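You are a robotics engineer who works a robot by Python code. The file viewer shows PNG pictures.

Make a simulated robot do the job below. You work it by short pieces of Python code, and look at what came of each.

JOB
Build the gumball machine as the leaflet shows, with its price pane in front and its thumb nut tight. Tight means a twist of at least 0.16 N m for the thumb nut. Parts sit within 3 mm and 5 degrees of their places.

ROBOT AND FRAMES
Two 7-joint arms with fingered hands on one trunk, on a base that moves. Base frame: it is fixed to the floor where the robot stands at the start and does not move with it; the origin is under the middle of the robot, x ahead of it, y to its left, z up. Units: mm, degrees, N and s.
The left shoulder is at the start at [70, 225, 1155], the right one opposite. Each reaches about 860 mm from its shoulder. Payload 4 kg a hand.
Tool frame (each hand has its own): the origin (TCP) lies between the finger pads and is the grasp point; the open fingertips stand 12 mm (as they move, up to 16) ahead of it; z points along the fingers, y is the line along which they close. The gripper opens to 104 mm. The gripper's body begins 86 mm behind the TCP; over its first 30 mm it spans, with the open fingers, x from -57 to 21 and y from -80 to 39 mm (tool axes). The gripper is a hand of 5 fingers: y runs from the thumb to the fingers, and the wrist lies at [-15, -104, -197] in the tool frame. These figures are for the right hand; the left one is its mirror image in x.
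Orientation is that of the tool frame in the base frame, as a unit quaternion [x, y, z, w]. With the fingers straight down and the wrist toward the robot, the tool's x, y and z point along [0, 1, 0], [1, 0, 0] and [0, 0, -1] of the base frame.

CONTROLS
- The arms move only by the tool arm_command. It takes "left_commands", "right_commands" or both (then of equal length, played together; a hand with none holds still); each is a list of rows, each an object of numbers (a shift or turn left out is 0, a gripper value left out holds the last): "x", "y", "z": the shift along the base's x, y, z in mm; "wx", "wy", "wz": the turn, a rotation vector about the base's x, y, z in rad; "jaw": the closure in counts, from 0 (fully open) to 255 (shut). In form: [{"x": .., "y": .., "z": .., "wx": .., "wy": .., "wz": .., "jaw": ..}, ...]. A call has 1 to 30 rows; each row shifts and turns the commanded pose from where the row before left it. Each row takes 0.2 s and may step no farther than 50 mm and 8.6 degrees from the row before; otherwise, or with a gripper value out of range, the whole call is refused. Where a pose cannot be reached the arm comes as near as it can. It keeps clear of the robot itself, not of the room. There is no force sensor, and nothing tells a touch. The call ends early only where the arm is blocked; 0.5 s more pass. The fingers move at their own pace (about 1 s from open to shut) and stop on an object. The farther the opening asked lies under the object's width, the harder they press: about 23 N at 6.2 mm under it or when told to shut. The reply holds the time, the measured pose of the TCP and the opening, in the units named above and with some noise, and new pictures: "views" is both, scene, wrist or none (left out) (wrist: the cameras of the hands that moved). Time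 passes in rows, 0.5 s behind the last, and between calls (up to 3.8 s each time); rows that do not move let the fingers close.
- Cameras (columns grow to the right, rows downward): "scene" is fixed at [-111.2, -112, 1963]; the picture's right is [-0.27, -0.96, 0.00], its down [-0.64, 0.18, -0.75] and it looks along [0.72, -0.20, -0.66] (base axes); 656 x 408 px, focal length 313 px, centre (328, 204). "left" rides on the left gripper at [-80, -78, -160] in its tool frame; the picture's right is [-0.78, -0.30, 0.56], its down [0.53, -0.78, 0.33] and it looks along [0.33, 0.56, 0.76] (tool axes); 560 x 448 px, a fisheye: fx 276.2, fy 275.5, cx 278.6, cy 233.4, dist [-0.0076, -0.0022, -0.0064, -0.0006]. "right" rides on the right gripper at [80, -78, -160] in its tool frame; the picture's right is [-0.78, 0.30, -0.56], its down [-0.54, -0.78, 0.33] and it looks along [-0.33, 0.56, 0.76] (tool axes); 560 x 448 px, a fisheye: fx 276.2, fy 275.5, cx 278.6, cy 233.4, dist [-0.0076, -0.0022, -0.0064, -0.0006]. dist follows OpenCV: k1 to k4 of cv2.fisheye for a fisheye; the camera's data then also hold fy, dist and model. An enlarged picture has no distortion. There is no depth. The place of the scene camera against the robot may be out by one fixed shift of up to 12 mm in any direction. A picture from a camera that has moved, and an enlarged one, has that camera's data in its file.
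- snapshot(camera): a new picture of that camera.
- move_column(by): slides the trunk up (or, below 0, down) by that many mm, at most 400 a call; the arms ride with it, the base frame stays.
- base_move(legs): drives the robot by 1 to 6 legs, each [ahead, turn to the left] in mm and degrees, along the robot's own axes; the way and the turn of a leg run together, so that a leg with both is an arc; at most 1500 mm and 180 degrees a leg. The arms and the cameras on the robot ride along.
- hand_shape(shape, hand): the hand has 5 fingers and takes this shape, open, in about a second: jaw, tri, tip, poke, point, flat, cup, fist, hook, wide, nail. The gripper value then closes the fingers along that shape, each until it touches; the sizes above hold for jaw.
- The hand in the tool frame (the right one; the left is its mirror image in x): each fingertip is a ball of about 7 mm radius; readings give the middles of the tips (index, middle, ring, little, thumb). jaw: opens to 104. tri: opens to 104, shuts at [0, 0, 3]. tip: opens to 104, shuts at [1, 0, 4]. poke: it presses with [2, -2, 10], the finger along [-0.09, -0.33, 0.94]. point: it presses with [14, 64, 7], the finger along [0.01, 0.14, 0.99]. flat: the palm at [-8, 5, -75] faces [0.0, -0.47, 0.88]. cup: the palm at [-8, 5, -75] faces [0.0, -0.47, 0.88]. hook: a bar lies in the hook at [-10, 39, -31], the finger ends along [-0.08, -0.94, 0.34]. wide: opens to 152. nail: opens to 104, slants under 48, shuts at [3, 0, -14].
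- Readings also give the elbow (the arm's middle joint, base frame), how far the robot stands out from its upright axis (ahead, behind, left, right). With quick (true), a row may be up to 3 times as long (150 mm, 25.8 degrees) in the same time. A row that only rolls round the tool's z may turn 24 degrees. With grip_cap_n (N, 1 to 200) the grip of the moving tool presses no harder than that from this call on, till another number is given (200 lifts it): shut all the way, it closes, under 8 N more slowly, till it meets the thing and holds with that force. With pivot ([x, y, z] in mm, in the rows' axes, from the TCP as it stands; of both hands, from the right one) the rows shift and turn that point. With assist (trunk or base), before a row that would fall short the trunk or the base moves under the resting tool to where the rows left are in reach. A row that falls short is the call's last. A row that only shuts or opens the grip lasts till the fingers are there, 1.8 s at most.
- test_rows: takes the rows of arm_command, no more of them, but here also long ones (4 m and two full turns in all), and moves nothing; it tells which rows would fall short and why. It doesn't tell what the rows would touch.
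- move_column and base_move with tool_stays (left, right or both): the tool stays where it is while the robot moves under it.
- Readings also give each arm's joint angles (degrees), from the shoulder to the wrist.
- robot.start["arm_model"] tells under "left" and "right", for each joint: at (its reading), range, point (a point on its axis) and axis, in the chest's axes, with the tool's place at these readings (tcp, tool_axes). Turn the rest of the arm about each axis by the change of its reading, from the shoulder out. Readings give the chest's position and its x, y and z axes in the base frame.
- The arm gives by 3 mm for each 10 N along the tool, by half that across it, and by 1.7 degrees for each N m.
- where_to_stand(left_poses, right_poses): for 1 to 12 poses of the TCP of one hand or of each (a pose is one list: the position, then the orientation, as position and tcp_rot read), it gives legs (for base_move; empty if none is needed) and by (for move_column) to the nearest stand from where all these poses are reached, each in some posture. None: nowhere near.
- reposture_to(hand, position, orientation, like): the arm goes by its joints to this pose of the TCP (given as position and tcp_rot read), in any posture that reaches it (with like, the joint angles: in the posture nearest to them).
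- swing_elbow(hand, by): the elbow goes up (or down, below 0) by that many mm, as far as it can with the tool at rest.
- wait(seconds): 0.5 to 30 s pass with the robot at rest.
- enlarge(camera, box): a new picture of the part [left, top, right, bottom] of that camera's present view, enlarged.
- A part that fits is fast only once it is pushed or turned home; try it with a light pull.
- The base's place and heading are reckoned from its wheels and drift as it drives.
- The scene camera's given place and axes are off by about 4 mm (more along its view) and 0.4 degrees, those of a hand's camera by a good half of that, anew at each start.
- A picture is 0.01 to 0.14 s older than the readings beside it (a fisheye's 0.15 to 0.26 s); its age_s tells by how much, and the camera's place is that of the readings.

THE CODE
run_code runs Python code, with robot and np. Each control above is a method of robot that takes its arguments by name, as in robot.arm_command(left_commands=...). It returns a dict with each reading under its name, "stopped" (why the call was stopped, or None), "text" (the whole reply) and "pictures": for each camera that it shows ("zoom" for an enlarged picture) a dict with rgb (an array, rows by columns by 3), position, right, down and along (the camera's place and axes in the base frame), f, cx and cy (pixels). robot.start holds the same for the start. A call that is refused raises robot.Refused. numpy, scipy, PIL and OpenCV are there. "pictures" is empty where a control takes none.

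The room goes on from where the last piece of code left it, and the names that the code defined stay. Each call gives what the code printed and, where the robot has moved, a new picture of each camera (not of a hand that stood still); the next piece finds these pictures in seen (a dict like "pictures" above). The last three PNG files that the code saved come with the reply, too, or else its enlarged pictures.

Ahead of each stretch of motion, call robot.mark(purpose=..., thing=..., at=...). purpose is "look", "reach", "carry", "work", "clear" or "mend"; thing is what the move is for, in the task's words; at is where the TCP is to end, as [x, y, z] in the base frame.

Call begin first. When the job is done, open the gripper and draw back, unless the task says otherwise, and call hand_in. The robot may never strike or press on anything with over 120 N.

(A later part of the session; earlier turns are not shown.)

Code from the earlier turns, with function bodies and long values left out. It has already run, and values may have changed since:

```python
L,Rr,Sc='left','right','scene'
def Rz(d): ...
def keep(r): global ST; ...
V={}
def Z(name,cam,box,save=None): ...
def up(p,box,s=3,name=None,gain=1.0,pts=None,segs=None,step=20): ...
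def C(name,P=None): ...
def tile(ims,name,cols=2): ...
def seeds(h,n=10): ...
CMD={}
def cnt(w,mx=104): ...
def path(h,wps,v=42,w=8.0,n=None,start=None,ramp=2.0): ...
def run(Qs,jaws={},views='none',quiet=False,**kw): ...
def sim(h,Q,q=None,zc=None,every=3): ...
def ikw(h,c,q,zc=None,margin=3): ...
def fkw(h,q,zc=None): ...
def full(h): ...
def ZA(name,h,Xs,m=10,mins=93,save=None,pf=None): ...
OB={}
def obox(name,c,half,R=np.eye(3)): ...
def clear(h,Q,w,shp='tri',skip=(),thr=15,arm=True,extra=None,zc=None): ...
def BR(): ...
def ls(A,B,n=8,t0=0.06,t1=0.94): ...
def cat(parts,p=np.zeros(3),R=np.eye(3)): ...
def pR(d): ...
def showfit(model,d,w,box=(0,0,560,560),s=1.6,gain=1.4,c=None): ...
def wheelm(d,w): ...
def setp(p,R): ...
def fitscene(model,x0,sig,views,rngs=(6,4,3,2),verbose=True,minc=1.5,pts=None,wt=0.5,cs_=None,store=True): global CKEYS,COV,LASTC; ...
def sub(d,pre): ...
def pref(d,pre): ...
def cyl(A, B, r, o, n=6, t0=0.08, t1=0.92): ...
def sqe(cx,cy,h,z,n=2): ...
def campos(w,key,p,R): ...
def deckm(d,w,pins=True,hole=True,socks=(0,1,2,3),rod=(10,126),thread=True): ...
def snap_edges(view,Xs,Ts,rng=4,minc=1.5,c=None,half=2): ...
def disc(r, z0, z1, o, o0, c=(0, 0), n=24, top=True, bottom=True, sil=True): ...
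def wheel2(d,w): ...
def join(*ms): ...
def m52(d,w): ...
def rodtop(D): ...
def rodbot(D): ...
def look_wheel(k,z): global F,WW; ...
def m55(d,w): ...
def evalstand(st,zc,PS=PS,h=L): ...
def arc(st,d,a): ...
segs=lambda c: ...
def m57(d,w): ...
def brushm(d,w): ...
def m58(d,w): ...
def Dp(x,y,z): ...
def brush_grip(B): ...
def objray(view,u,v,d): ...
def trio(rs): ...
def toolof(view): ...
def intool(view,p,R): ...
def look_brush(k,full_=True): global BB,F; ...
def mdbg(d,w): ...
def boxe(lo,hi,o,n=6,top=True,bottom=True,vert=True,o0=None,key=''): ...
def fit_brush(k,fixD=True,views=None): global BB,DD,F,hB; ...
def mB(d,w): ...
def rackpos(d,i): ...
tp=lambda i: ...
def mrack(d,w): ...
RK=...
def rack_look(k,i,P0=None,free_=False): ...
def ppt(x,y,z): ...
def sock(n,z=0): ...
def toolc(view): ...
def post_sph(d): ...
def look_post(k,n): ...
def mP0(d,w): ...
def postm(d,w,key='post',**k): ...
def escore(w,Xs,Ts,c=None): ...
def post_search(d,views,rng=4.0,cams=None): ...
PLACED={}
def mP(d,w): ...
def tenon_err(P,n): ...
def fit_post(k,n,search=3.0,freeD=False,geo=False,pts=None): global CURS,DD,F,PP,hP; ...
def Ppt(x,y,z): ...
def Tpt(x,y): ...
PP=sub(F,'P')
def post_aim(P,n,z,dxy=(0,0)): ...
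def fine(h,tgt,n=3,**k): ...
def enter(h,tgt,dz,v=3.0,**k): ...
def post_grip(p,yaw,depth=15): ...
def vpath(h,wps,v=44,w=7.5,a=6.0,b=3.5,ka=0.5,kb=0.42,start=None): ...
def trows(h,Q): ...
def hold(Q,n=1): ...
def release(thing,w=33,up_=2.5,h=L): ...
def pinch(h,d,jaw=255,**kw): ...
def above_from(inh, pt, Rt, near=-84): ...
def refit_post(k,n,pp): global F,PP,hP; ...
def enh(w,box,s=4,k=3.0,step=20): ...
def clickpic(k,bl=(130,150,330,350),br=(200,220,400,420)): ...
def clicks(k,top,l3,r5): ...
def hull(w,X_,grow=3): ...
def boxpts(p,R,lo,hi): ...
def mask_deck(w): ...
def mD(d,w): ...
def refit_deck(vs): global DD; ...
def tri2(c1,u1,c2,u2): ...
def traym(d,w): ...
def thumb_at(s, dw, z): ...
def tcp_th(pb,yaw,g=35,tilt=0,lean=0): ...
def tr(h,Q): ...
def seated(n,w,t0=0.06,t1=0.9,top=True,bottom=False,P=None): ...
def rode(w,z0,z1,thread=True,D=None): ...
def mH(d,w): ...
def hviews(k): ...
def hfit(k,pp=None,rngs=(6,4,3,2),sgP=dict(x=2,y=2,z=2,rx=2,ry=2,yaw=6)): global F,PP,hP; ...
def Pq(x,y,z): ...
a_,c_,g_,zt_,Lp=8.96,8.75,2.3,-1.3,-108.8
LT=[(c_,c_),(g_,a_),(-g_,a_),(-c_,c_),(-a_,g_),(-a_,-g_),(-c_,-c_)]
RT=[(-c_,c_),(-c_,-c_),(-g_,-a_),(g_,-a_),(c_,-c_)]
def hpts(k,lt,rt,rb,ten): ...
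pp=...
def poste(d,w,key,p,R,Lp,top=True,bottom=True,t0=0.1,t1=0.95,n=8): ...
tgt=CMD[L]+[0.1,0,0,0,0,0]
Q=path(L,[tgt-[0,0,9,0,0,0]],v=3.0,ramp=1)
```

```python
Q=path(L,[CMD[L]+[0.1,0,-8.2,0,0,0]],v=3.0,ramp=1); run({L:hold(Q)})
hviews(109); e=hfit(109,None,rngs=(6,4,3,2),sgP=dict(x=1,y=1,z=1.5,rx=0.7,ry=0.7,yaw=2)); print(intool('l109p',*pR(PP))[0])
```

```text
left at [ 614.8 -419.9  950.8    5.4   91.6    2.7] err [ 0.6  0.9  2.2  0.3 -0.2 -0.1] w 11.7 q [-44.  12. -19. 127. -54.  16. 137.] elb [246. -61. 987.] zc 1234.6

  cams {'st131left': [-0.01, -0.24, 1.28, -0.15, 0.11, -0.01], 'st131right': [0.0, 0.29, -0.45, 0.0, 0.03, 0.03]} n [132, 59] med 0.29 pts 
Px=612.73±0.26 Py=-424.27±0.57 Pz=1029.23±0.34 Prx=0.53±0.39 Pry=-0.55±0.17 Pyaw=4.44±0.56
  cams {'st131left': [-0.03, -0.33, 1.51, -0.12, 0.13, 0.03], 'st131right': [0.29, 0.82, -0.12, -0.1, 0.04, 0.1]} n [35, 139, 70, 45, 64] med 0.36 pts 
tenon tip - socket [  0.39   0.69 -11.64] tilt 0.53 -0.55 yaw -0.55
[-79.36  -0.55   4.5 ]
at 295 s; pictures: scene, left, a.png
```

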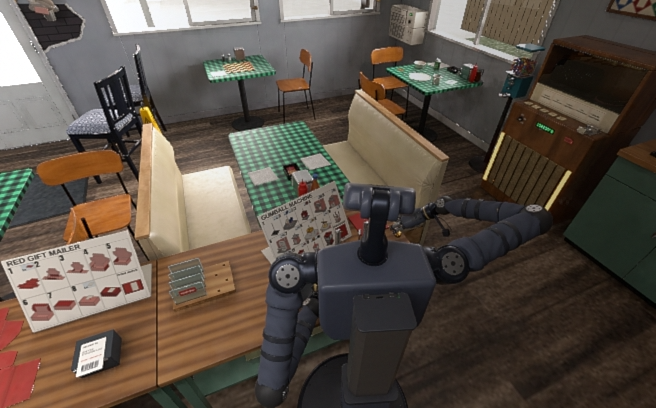

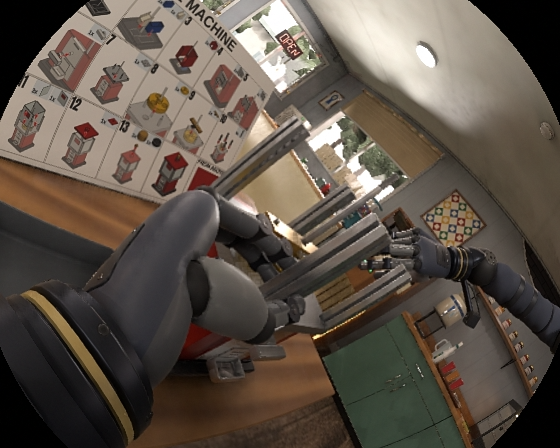

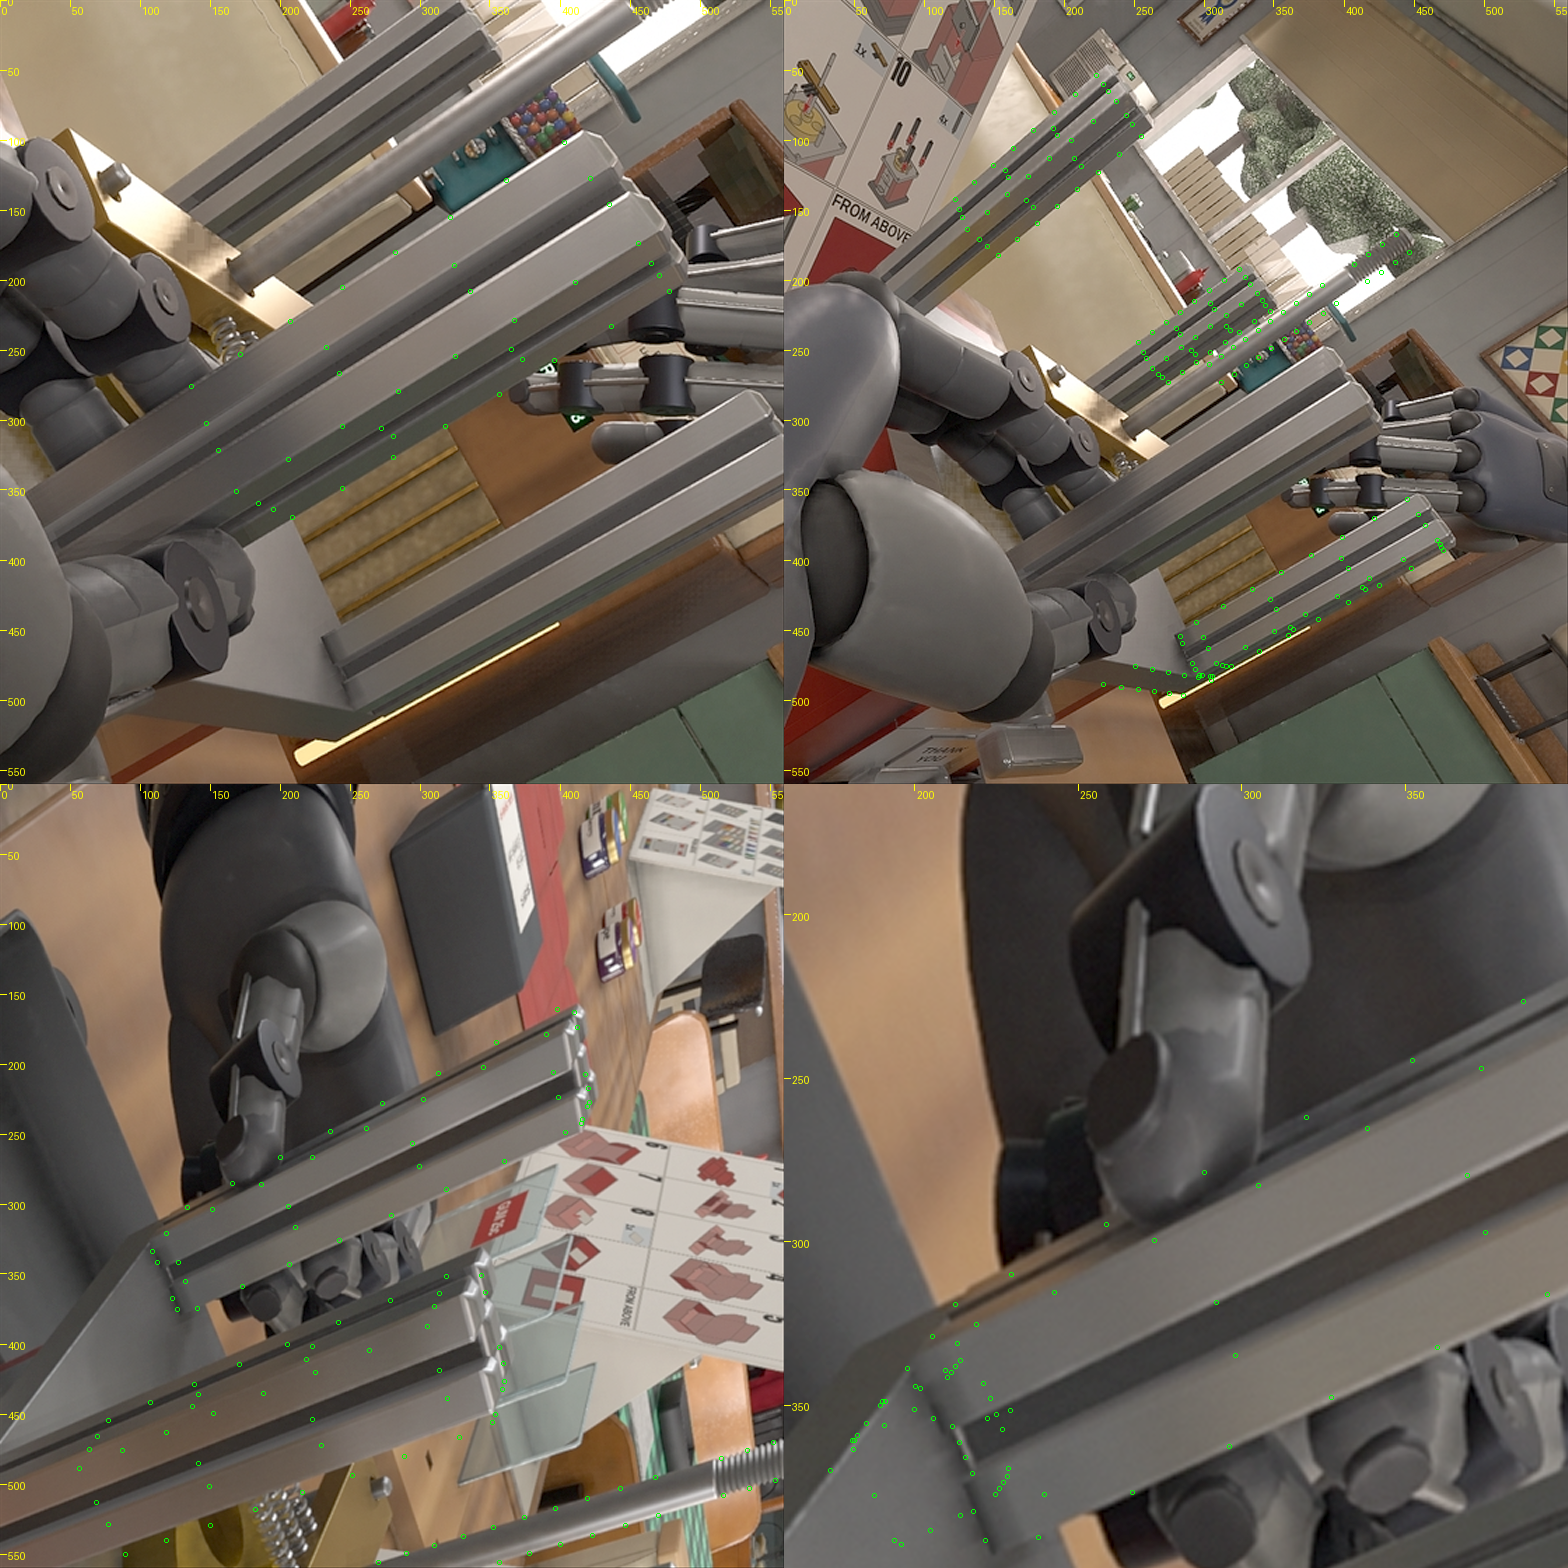

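```python
r=keep(robot.arm_command(left_commands=[{'z':-1.3},{'z':0.0}],views='none')); CMD[L]=CMD[L]+[0,0,-1.3,0,0,0]
release('fourth post',w=40,up_=1.3)
PLACED['NL']=dict(PP); obox('pNL',sock('NL',54),(9,9,54),Rz(5))
tile([up(V[w],(0,0,560,560),1.0,gain=1.3,step=50) for w in('l70pane','l71rack','l80pane','l90pane','l98pane','l8pane')],'a.png',cols=3)
for w in('l70pane','l71rack','l80pane','l90pane','l98pane','l8pane'): print(w,C(w)['position'].round(0),np.round(V[w]['f']))
```

```text
left at [ 614.4 -421.5  948.8    5.3   91.7    2.8] err [ 0.2 -0.7  0.2  0.1 -0.1 -0. ] w 39.8 q [-44.  12. -19. 127. -54.  17. 137.] elb [246. -59. 985.] zc 1234.5

l70pane [ 711.  149. 1134.] 411.0
l71rack [ 717.  149. 1059.] 472.0
l80pane [ 670.  184. 1059.] 446.0
l90pane [ 755.  194. 1058.] 429.0
l98pane [ 803.  159. 1059.] 246.0
l8pane [ 756.  145. 1046.] 200.0
at 297 s; pictures: scene, left, a.png
```

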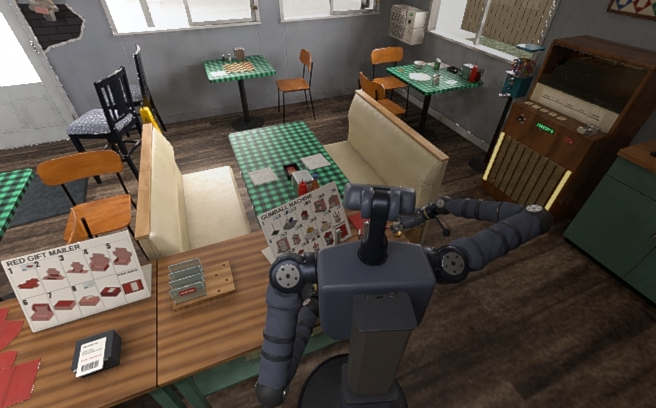

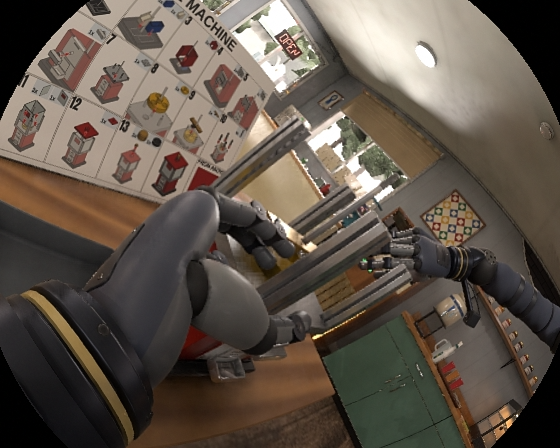

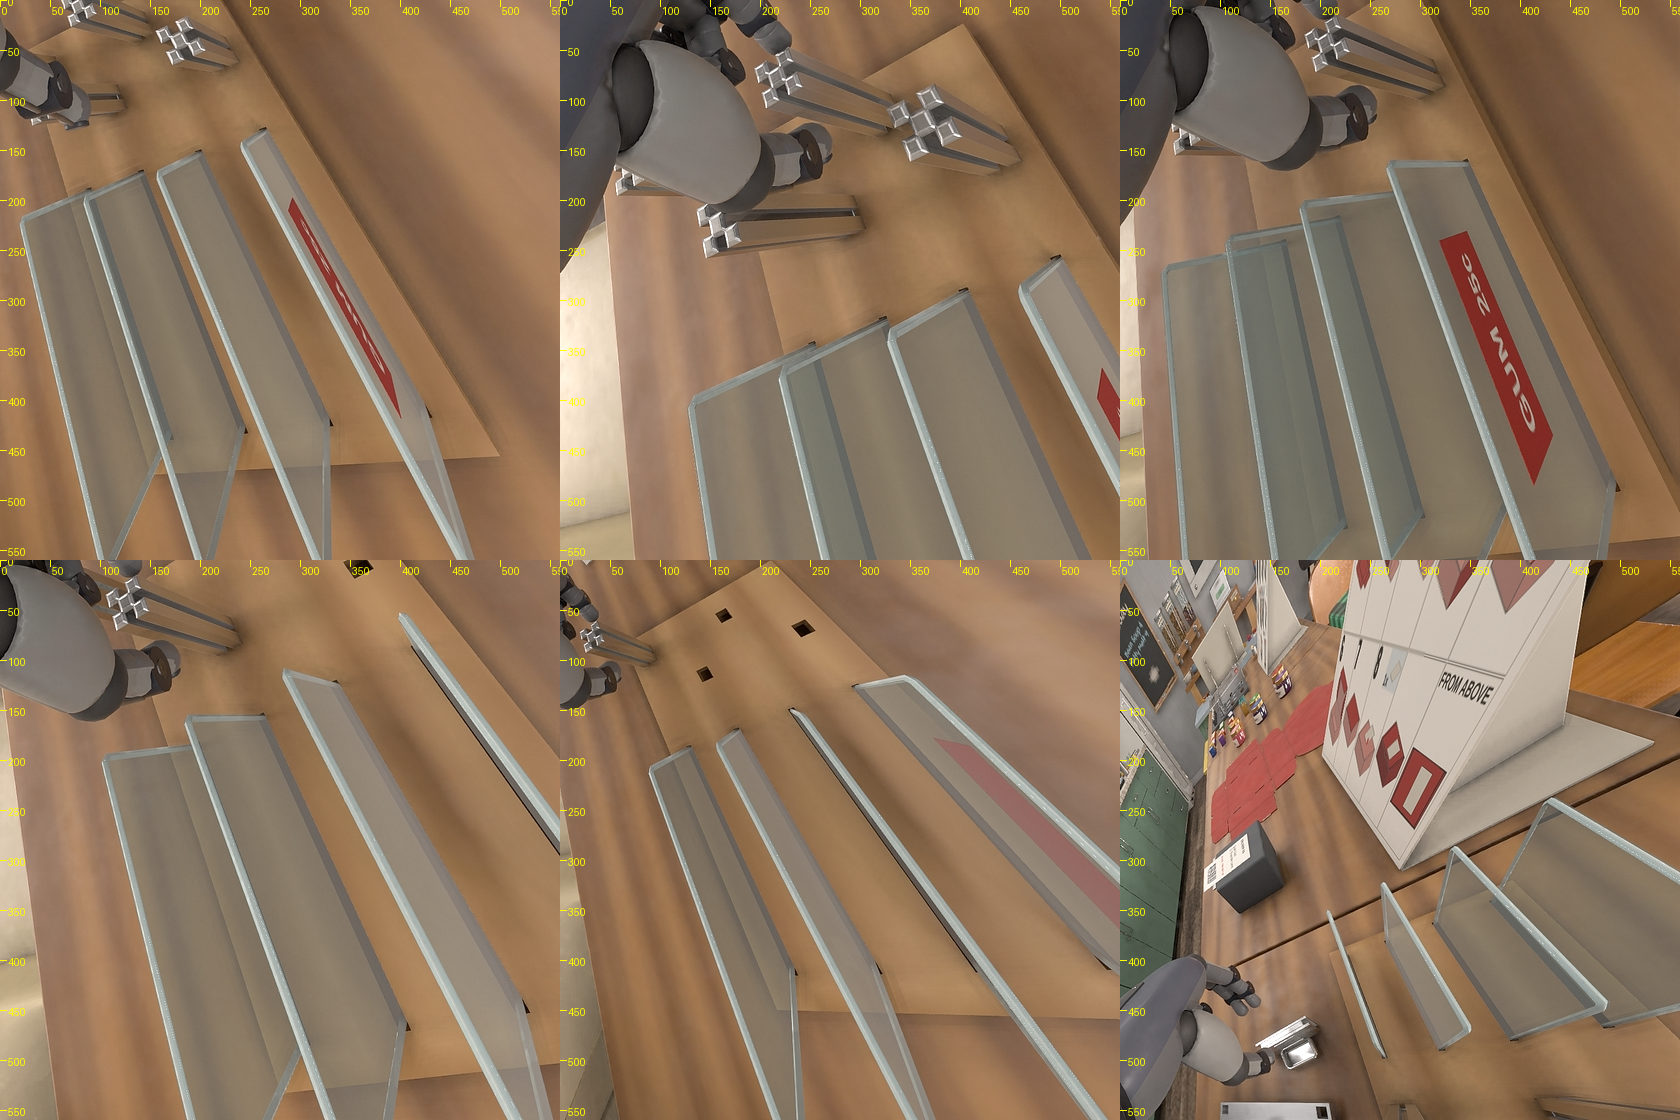

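```python
T3=[tri2(C('l70pane'),a,C('l98pane'),b) for a,b in[((243,146),(348,117)),((159,173),(233,149)),((86,197),(158,184)),((22,219),(90,210)),((263,129),(295,126)),((89,188),(130,186)),((429,414),(549,408)),((171,438),(237,412))]]
for t in T3: print(t)
print(RK)
tile([up(V['l80pane'],(250,140,370,260),5,gain=1.5,step=20),up(V['l71rack'],(310,270,430,390),5,gain=1.5,step=20),up(V['l8pane'],(400,220,520,340),5,gain=1.5,step=20)],'a.png',cols=3)
```

```text
(array([752.7, 163. , 890.7]), np.float64(0.9))
(array([797.5, 166. , 887.6]), np.float64(3.8))
(array([838.1, 171.5, 894.5]), np.float64(0.5))
(array([879.8, 176.3, 897.2]), np.float64(0.0))
(array([752.9, 162.1, 799.1]), np.float64(0.1))
(array([878.6, 174.7, 810.8]), np.float64(0.1))
(array([738.8, 288.6, 791.1]), np.float64(0.2))
(array([866.5, 295. , 806.8]), np.float64(3.0))
{'z': 910.11783556656, 'yaw': 6.055287955039661, 'a': 8.977666499382623, 'g': 2.1412428427613164, 'L': 108.66957355704464, 'ch': 1.122654793455617, 'x0': 758.0762167413275, 'y0': 114.9192725230261, 'x1': 844.9449278093743, 'y1': 124.15995540442675, 'x2': 805.6037937536865, 'y2': 79.17661408656457, 'x3': 892.430985198427, 'y3': 88.922336296776, 'w0': 0.3491570254509635, 'w1': -0.297021888795284, 'w2': 0.15254264304355222, 'w3': -0.4408557909393161}
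at 297 s; pictures: a.png
```

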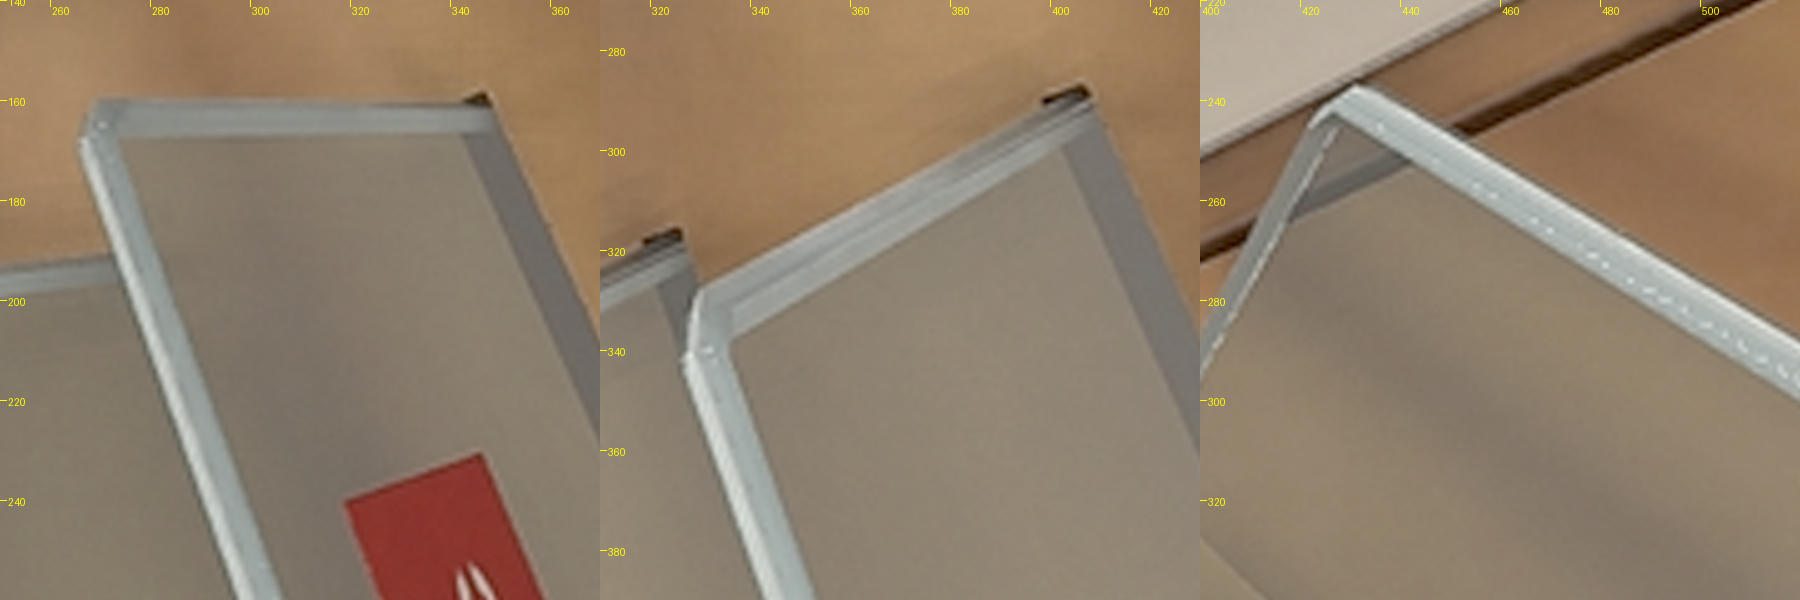

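```python
def panee(d,G,top=(0.05,0.95),sides=((0.05,0.75),(0.05,0.75)),bottom=None,n=8):
    p,R=pR(d); t,Wd,H,b=G['t']/2,G['W']/2,G['H'],G.get('b',0.4); parts=[]
    for s in(1,-1):
        if top:
            for seg in (top if np.ndim(top)==2 else [top]): parts.append(ls((s*t,-Wd,-b),(s*t,Wd,-b),n,*seg))
        if bottom: parts.append(ls((s*t,-Wd,-H+b),(s*t,Wd,-H+b),n,*bottom))
        for sy,sd in zip((-1,1),sides):
            if sd: parts.append(ls((s*t,sy*(Wd-b),0),(s*t,sy*(Wd-b),-H),n,*sd))
    return cat(parts,p,R)
def rackpane(d,i):
    R=Rz(d['yaw']); p=np.array([d['x'],d['y'],d['z']])+R@[i*d['pitch']+d.get(f'dx{i}',0),d.get(f'dy{i}',0),0]
    return dict(x=p[0],y=p[1],z=p[2],yaw=d['yaw'],ry=np.degrees(d.get(f'dx{i}',0)/100),rx=0)
def mpanes(d,w): return join(*[panee(rackpane(d,i),d) for i in range(4)])
x0=dict(x=746,y=224.5,z=893,yaw=6.1,pitch=42.2,t=3.0,W=124,H=106,**{f'd{a}{i}':0 for a in'xy' for i in range(4)})
sg=dict(x=3,y=3,z=5,yaw=.5,pitch=1,t=.5,W=3,H=.01,**{f'd{a}{i}':1 for a in'xy' for i in range(4)})
vs=['l70pane','l71rack','l80pane','l90pane','l98pane']
def cornr(i,sy,z): return lambda d:(lambda p,R:p+R@np.array([0,sy*(d['W']/2-0.8),z if z<=0 else z-p[2]]))(*pR(rackpane(d,i)))
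pp=[(w,cornr(i,-1,-0.8),uv) for w,l in{'l70pane':[(243,146),(159,173),(86,197),(22,219)],'l98pane':[(348,117),(233,149),(158,184),(90,210)],'l80pane':[(270,164),(183,205),(111,237),(44,267)],'l90pane':[(401,54),(286,112),(188,157),(104,202)]}.items() for i,uv in enumerate(l)]
pp+=[('l70pane',cornr(i,1,801),uv) for i,uv in enumerate([(427,412),(329,421),(244,428),(169,436)])]
PK=fitscene(mpanes,x0,sg,[],rngs=(0,),pts=pp,store=False,cs_=(0.6,0.15))
PK=fitscene(mpanes,PK,sg,vs,rngs=(3,2,2),pts=pp,store=False,minc=1.0,cs_=(0.6,0.15))
tile([showfit(mpanes,PK,w,s=1.4,gain=1.2) for w in('l70pane','l80pane','l90pane','l98pane')],'a.png',cols=2)
```

```text
x=745.05±0.64 y=222.81±0.77 z=890.55±1.03 yaw=6.54±0.28 pitch=44.16±0.24 t=3.00±0.50 W=123.05±0.45 dx0=0.56±0.59 dx1=0.45±0.51 dx2=-0.46±0.56 dx3=0.62±0.72 dy0=0.50±0.59 dy1=0.04±0.52 dy2=-0.42±0.53 dy3=-0.29±0.61
  cams {'st86left': [0.23, 0.01, 0.28, -0.01, -0.03, 0.04], 'st119left': [0.02, 0.29, -0.36, 0.05, -0.04, -0.07], 'st98left': [-0.23, -0.07, 0.04, 0.06, 0.08, 0.11], 'st110left': [-0.08, -0.18, -0.06, -0.12, -0.04, -0.14]} n [] med 1.21 pts [-0.3 -0.9 -0.3  0.1  1.3 -0.2  0.6  0.6 -0.7 -0.6  7.2  5.4 -0.4 -0.3 -1.2 -0.7 -0.4 -0.4 -0.  -1.3 -0.7  0.2  1.1  1.9  1.5  0.8 -1.6 -0.5  0.   0.7 -0.2
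 -2.2 -0.2  0.6 -0.7 -0.1 -0.5 -0.1  0.9  0.1]
x=744.68±0.51 y=222.82±0.66 z=891.22±0.64 yaw=6.34±0.13 pitch=44.27±0.19 t=2.89±0.15 W=122.98±0.33 dx0=1.22±0.37 dx1=1.11±0.31 dx2=-0.29±0.41 dx3=0.63±0.52 dy0=0.35±0.52 dy1=-0.03±0.50 dy2=-0.25±0.51 dy3=-0.24±0.52
  cams {'st86left': [0.11, -0.08, 0.12, -0.05, -0.03, 0.04], 'st87left': [0.17, 0.03, 0.0, 0.03, -0.0, 0.07], 'st98left': [-0.29, 0.03, 0.24, 0.01, 0.14, 0.15], 'st110left': [-0.06, -0.27, -0.09, -0.17, 0.01, -0.13], 'st119left': [-0.03, 0.25, -0.38, 0.07, -0.06, -0.08]} n [67, 58, 68, 77, 94] med 0.7 pts [-0.6 -0.5 -1.   0.4  1.2  0.2  0.3  0.5 -0.6 -0.8  6.5  5.2 -0.4 -0.5 -1.6 -1.3 -0.8  0.  -0.9 -0.9 -1.2  0.6  0.5  1.6  1.5  1.2 -2.4 -0.  -0.   1.1 -0.7
 -2.4  0.1  0.8 -0.7 -0.  -0.5  0.   0.5 -0.4]
at 297 s; pictures: a.png
```

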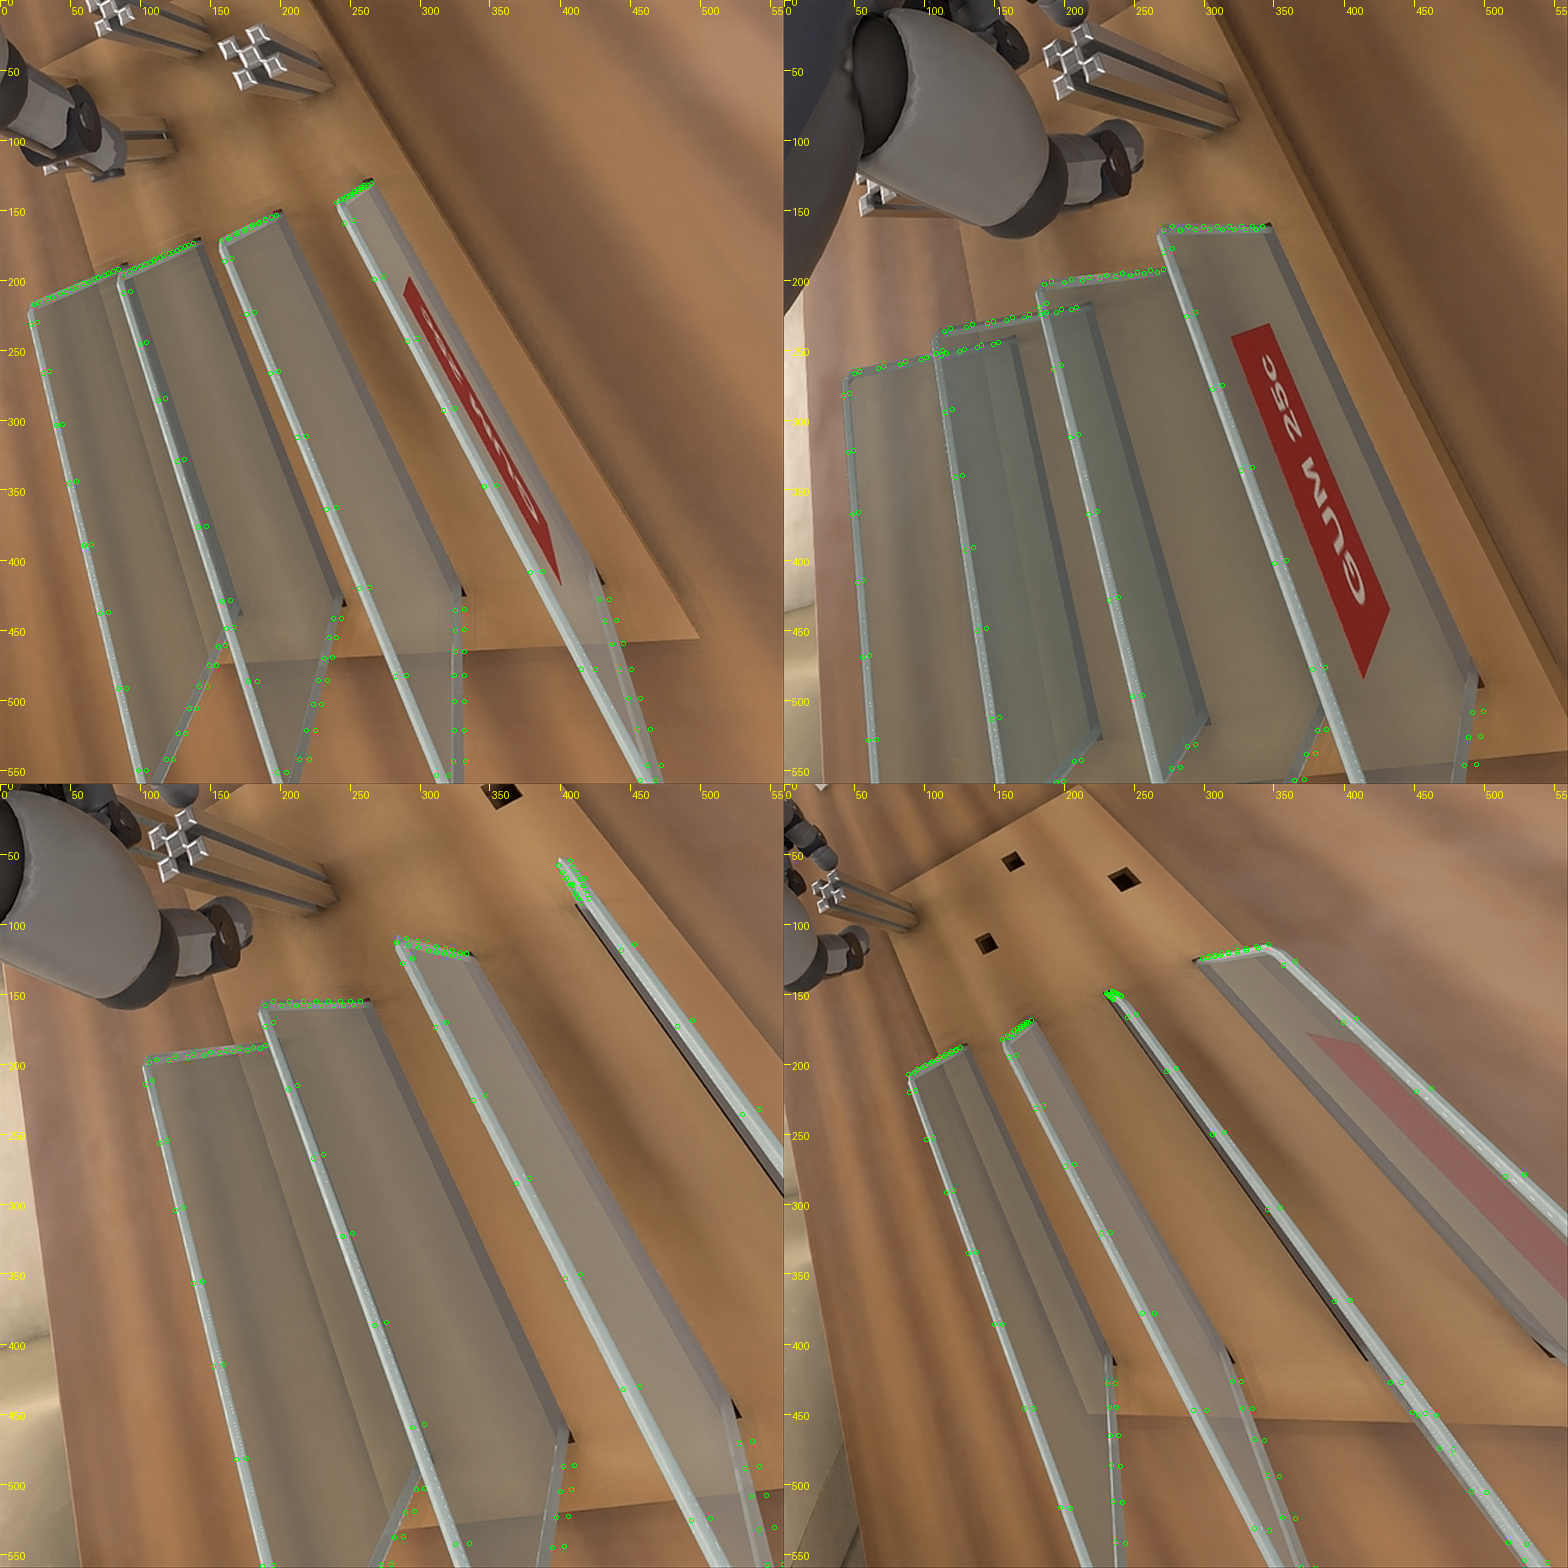

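```python
GP=dict(t=3.0,W=123.0,H=107.0,b=0.4)
def pane_grip(P,depth=13):
    p,R=pR(P); return np.r_[p+R@[0,0,-depth],P['yaw'],0,0]
g0=pane_grip(rackpane(PK,0)); print(g0)
obox('leaflet',np.array(OB['leaflet'][0]),OB['leaflet'][1],OB['leaflet'][2])
c0=CMD[L].copy()
Q=vpath(L,[c0+[-3,32,2,0,0,0],[625,-310,975,5,82,2],[680,-170,1005,5.5,52,0],[730,40,990,6,16,0],[745,195,950,6.3,1,0],g0+[0,0,32,0,0,0],g0],v=46,w=7.5,a=8,b=4)
sim(L,Q); clear(L,Q,40,thr=30); trows(L,Q)
```

```text
[745.7  223.31 878.22   6.34   0.     0.  ]
0 [ 613. -411.  949.    5.   92.    3.] [-45.  12. -17. 127. -53.  18. 137.] 0.0 0.0 [242. -54. 991.]
3 [ 620. -331.  968.    5.   85.    2.] [-53.  25.  -4. 136. -49.  16. 145.] 0.1 0.0 [ 246.   22. 1039.]
6 [ 659. -224.  999.    5.   64.    0.] [-66.  34.  25. 144. -67.  16. 172.] 8.1 8.1 [ 247.   75. 1109.]
9 [ 695. -119. 1004.    6.   42.    0.] [-66.  19.  51. 144. -79.  37. 172.] 40.1 17.4 [ 195.   16. 1098.]
12 [725.   5. 994.   6.  21.   0.] [-66.  42.  65. 121. -78.  49. 172.] 21.9 13.9 [ 285.  111. 1133.]
15 [741. 137. 973.   6.   5.   0.] [-66.  50.  70. 108. -92.  55. 172.] 10.9 6.9 [ 319.  131. 1147.]
18 [746. 222. 917.   6.   0.   0.] [ -65.   54.   62.   96. -100.   48.  172.] 0.0 0.0 [ 344.  141. 1151.]
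21 [746. 223. 883.   6.   0.   0.] [ -63.   55.   55.   93. -100.   43.  170.] 0.1 0.0 [ 349.  140. 1144.]
22 [746. 223. 878.   6.   0.   0.] [ -63.   55.   54.   93. -100.   42.  170.] 0.0 0.0 [ 350.  140. 1142.]
clear: fing/panes -32@22, curl/panes 7@22, thumb/pNL 11@0, fing/pNL 11@0, fing/deck 14@0, thumb/panes 20@19, fing/brush 23@0, thumb/deck 25@0, fing/pinL 29@0
23 left hand would fall short: row 6, 7, 8, 9, 10, 11, 12, 13, 14, 15 (row 6: joint 1, 4 at its end (1 is at the shoulder); short by 8.0 mm and 2.0 degrees; another posture of the arm reaches the last pose; with assist the robot looks for a place from which the rows are in reach)
at 297 s; pictures: scene
```

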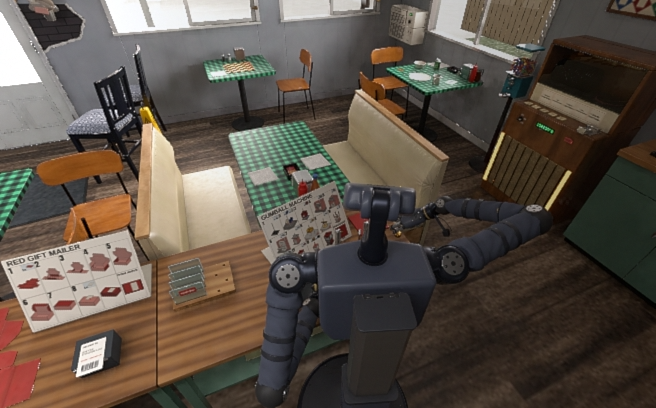

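```python
pre=g0+[0,0,40,0,0,0]
sols=[]
for sd in seeds(L,40):
    q,e,ea,el=ikw(L,pre,sd,margin=4)
    if e<0.5 and ea<0.3: sols.append(q)
sols=np.array(sols); sols=sols[np.argsort(sols[:,2])]
for q in sols[::max(1,len(sols)//14)]: print(q.round(0),fkw(L,q)[2][3].round(0))
for wps in ([c0+[-2,30,2,0,0,0],[660,-335,965,0,68,0],[725,-290,965,-6,36,0],[775,-190,975,-4,12,0],[775,20,985,3,2,0],[748,195,950,6.3,0,0],g0+[0,0,32,0,0,0],g0],
            [c0+[-2,30,2,0,0,0],[660,-335,965,0,68,0],[720,-295,945,-13,36,0],[765,-230,945,-20,10,0],[770,-20,975,-8,0,0],[748,195,950,5,0,0],g0+[0,0,32,0,0,0],g0]):
    Q=vpath(L,wps,v=46,w=8,a=8,b=4); sim(L,Q); clear(L,Q,40,thr=30); trows(L,Q)
```

```text
[  90.  119. -111.   96.   92.  -32.   -7.] [ 359.  156. 1228.]
[ 54. 115. -95.  96. 118. -15. -18.] [ 405.  156. 1306.]
[ 46. 115. -91.  96. 131. -12. -28.] [ 418.  153. 1320.]
[  0. 119. -70.  96.  66.  16.  53.] [ 507.  124. 1377.]
[ -51.  134.  -60.   96.  -78.  -51. -133.] [ 660.   40. 1363.]
[-47.  48.  60.  96.  71. -61. -13.] [ 351.  118. 1087.]
[-46.  47.  60.  96.  70. -62. -13.] [ 353.  115. 1080.]
[ -49.   49.   60.   96. -108.   59.  168.] [ 349.  120. 1093.]
[ -49.   49.   60.   96. -108.   59.  168.] [ 349.  121. 1094.]
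[-35.  43.  61.  96.  64. -70. -17.] [ 369.   94. 1041.]
[-61.  53.  61.  96.  78. -51.  -9.] [ 344.  136. 1136.]
[-61.  53.  61.  96.  78. -50.  -9.] [ 344.  137. 1138.]
[-14.  35.  66.  96.  49. -87. -28.] [429.  44. 979.]
[ -3.  31.  69.  96.  41. -94. -35.] [470.  18. 962.]
[  25.   24.   81.   96.   13. -106.  -60.] [593. -44. 971.]
[  26.   24.   81.   96.   12. -107.  -60.] [596. -45. 972.]
[  43.   23.   90.   96.   -8. -107.  -79.] [ 667.  -68. 1020.]
[  74.   27.  105.   96.  -39.  -95. -106.] [ 739.  -66. 1149.]
[ 88.  31. 111.  96. 129.  85.  64.] [ 744.  -47. 1220.]
0 [ 613. -411.  949.    5.   92.    3.] [-45.  13. -17. 127. -53.  18. 138.] 0.0 0.0 [242. -54. 991.]
3 [ 633. -355.  960.    3.   81.    1.] [-44.  37. -14. 137. -53.   2. 151.] 0.0 0.0 [ 311.   61. 1029.]
6 [ 680. -321.  965.   -2.   58.    0.] [-14.  76. -34. 144. -21. -26. 140.] 2.2 0.6 [ 500.  145. 1143.]
9 [ 728. -287.  965.   -6.   35.    0.] [  9.  77. -36. 144.  29. -45.  94.] 2.1 0.5 [ 535.  139. 1154.]
12 [ 775. -189.  975.   -4.   12.    0.] [ 20.  86. -36. 141.  43. -59.  78.] 0.0 0.0 [ 535.  148. 1206.]
15 [775. -52. 983.   1.   4.   0.] [ 18. 116. -47. 136.  43. -33.  82.] 0.1 0.0 [ 478.  136. 1362.]
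18 [768.  85. 980.   5.   1.   0.] [ 16. 126. -62. 121.  44.  -9.  77.] 0.0 0.0 [ 458.  114. 1410.]
21 [747. 207. 941.   6.   0.   0.] [ 14. 121. -74. 101.  42.   9.  74.] 0.0 0.0 [ 470.  127. 1384.]
24 [746. 223. 891.   6.   0.   0.] [ 20. 112. -81.  94.  41.   8.  69.] 0.0 0.0 [ 472.  147. 1336.]
26 [746. 223. 878.   6.   0.   0.] [ 23. 110. -83.  93.  42.   8.  68.] 0.1 0.0 [ 472.  150. 1325.]
clear: fing/panes -32@26, curl/panes 7@26, thumb/pNL 10@0, fing/pNL 11@0, fing/deck 14@0, thumb/panes 20@23, fing/brush 23@0, thumb/deck 25@0, fing/pinL 29@0
27 left hand would fall short: row 7, 8, 9, 10 (row 7: joint 4 at its end (1 is at the shoulder); short by 9.0 mm and 4.0 degrees; another posture of the arm reaches the last pose; with assist the robot looks for a place from which the rows are in reach)
0 [ 613. -411.  949.    5.   92.    3.] [-45.  13. -17. 127. -53.  18. 138.] 0.0 0.0 [242. -54. 991.]
3 [ 632. -355.  960.    3.   82.    1.] [-45.  35. -14. 136. -53.   3. 150.] 0.0 0.0 [ 302.   53. 1026.]
6 [ 676. -323.  962.   -3.   60.    0.] [-14.  76. -36. 144. -25. -25. 144.] 0.0 0.0 [ 500.  145. 1141.]
9 [ 716. -299.  945.  -12.   38.    0.] [ 21.  80. -55. 141.  24. -33.  96.] 0.1 0.0 [ 545.  139. 1168.]
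12 [ 757. -255.  945.  -19.   16.    0.] [ 36.  77. -57. 138.  42. -53.  68.] 0.0 0.0 [ 566.  130. 1168.]
15 [ 769. -132.  961.  -15.    3.    0.] [ 35.  97. -57. 138.  45. -46.  61.] 0.0 0.0 [ 503.  157. 1261.]
18 [770.   1. 975.  -7.   0.   0.] [ 33. 117. -64. 130.  54. -25.  54.] 0.1 0.0 [ 441.  144. 1350.]
21 [755. 134. 964.   2.   0.   0.] [ 13. 126. -67. 113.  70.   3.  45.] 0.0 0.0 [ 466.  113. 1409.]
24 [746. 222. 917.   6.   0.   0.] [ -1. 119. -70.  96.  69.  17.  51.] 0.0 0.0 [ 512.  122. 1378.]
27 [746. 223. 883.   6.   0.   0.] [  2. 113. -71.  93.  71.  15.  45.] 0.1 0.0 [ 508.  137. 1346.]
28 [746. 223. 878.   6.   0.   0.] [  2. 112. -71.  93.  72.  15.  45.] 0.1 0.0 [ 507.  139. 1342.]
clear: fing/panes -32@28, curl/panes 7@28, thumb/pNL 10@0, fing/pNL 11@0, fing/deck 14@0, thumb/panes 20@25, fing/brush 23@0, thumb/deck 25@0, fing/pinL 29@0
29 every row is in reach
at 297 s; pictures: scene
```

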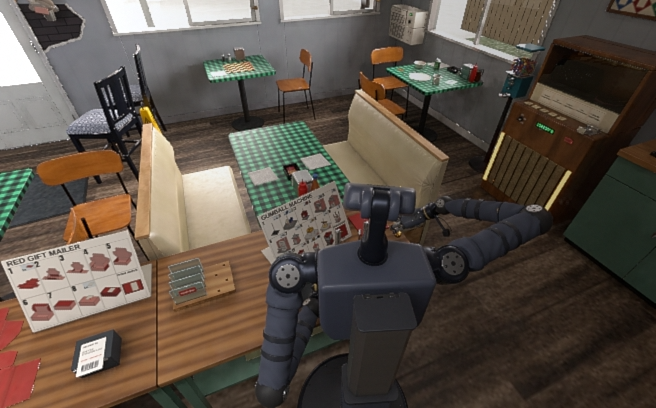

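```python
robot.mark(purpose='reach',thing='price pane',at=g0[:3].tolist())
wps=[c0+[-2,30,2,0,0,0],[660,-335,965,0,68,0],[720,-295,945,-13,36,0],[765,-230,945,-20,10,0],[770,-20,975,-8,0,0],[748,195,950,5,0,0],g0+[0,0,32,0,0,0],g0]
Q=vpath(L,wps,v=46,w=8,a=8,b=4); Q=hold(Q)
r=run({L:Q},{L:[cnt(40,102)]*6+[cnt(24,102)]}); print(r['left_fingertips'])
def pane_pts(P,G=GP): 
    p,R=pR(P); return np.array([p+R@[0,sy*G['W']/2,z] for sy in(1,-1) for z in(0,-G['H'])])
pf=full(L); V['l110']=pf
ZA('l110pane',L,pane_pts(rackpane(PK,0)),m=8,pf=pf)
showfit(mpanes,PK,'l110pane',c=C('l110pane')).save('a.png')
```

```text
left at [746.1 222.5 878.3   6.3   0.3   0.4] err [ 0.4 -0.8  0.1 -0.   0.3  0.4] w 24.1 q [ 12. 111. -77.  93.  64.  12.  49.] elb [ 487.  143. 1337.] zc 1236.5
[[-7.6, 18.8, 4.0], [8.9, 18.8, 3.3], [25.2, -6.5, -54.5], [36.1, -7.7, -62.2], [0.6, -19.3, 3.3]]
at 304 s; pictures: scene, left, a.png
```

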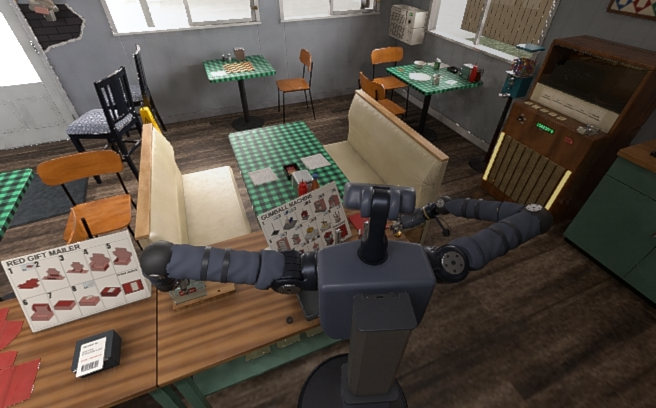

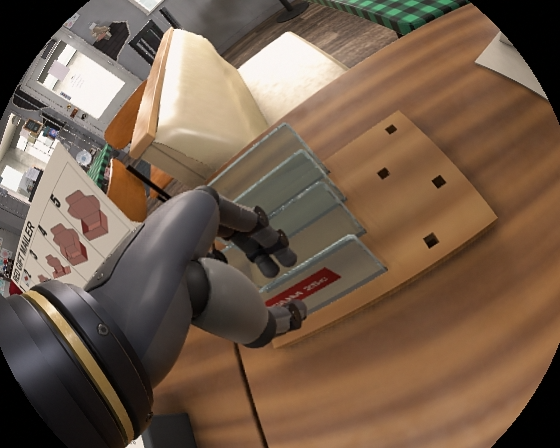

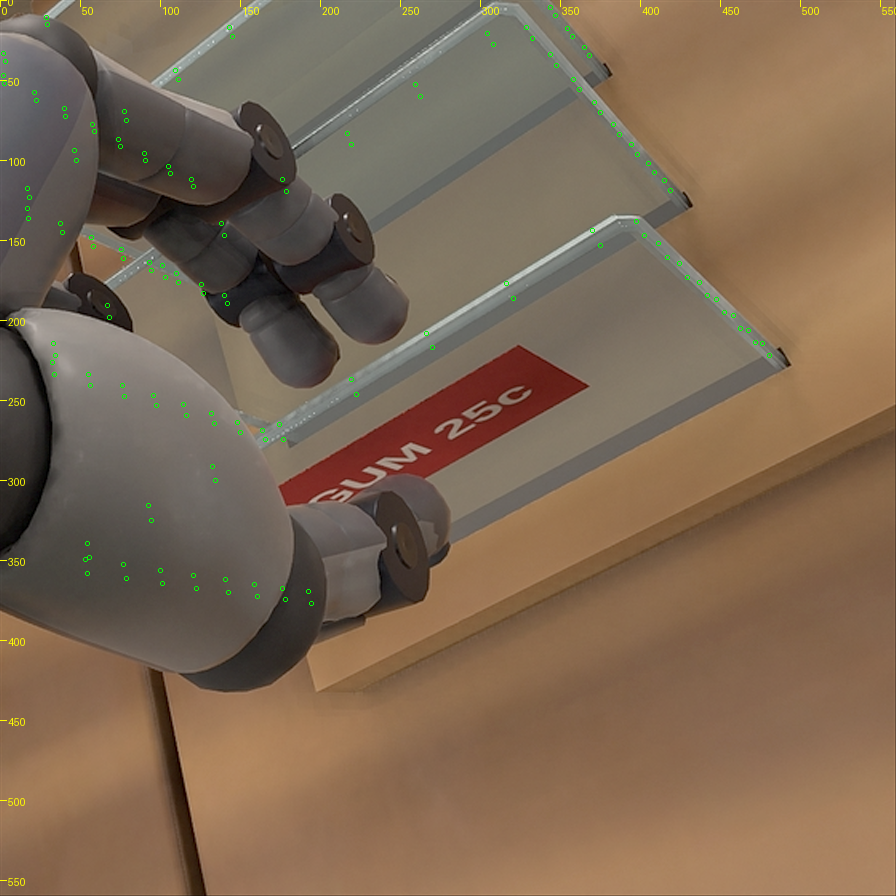

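```python
Z('l110all',L,(240,90,440,290))
up(V['l110all'],(0,0,560,560),2.4,gain=1.2,step=20).save('a.png')
```

```text
at 304 s; pictures: a.png
```

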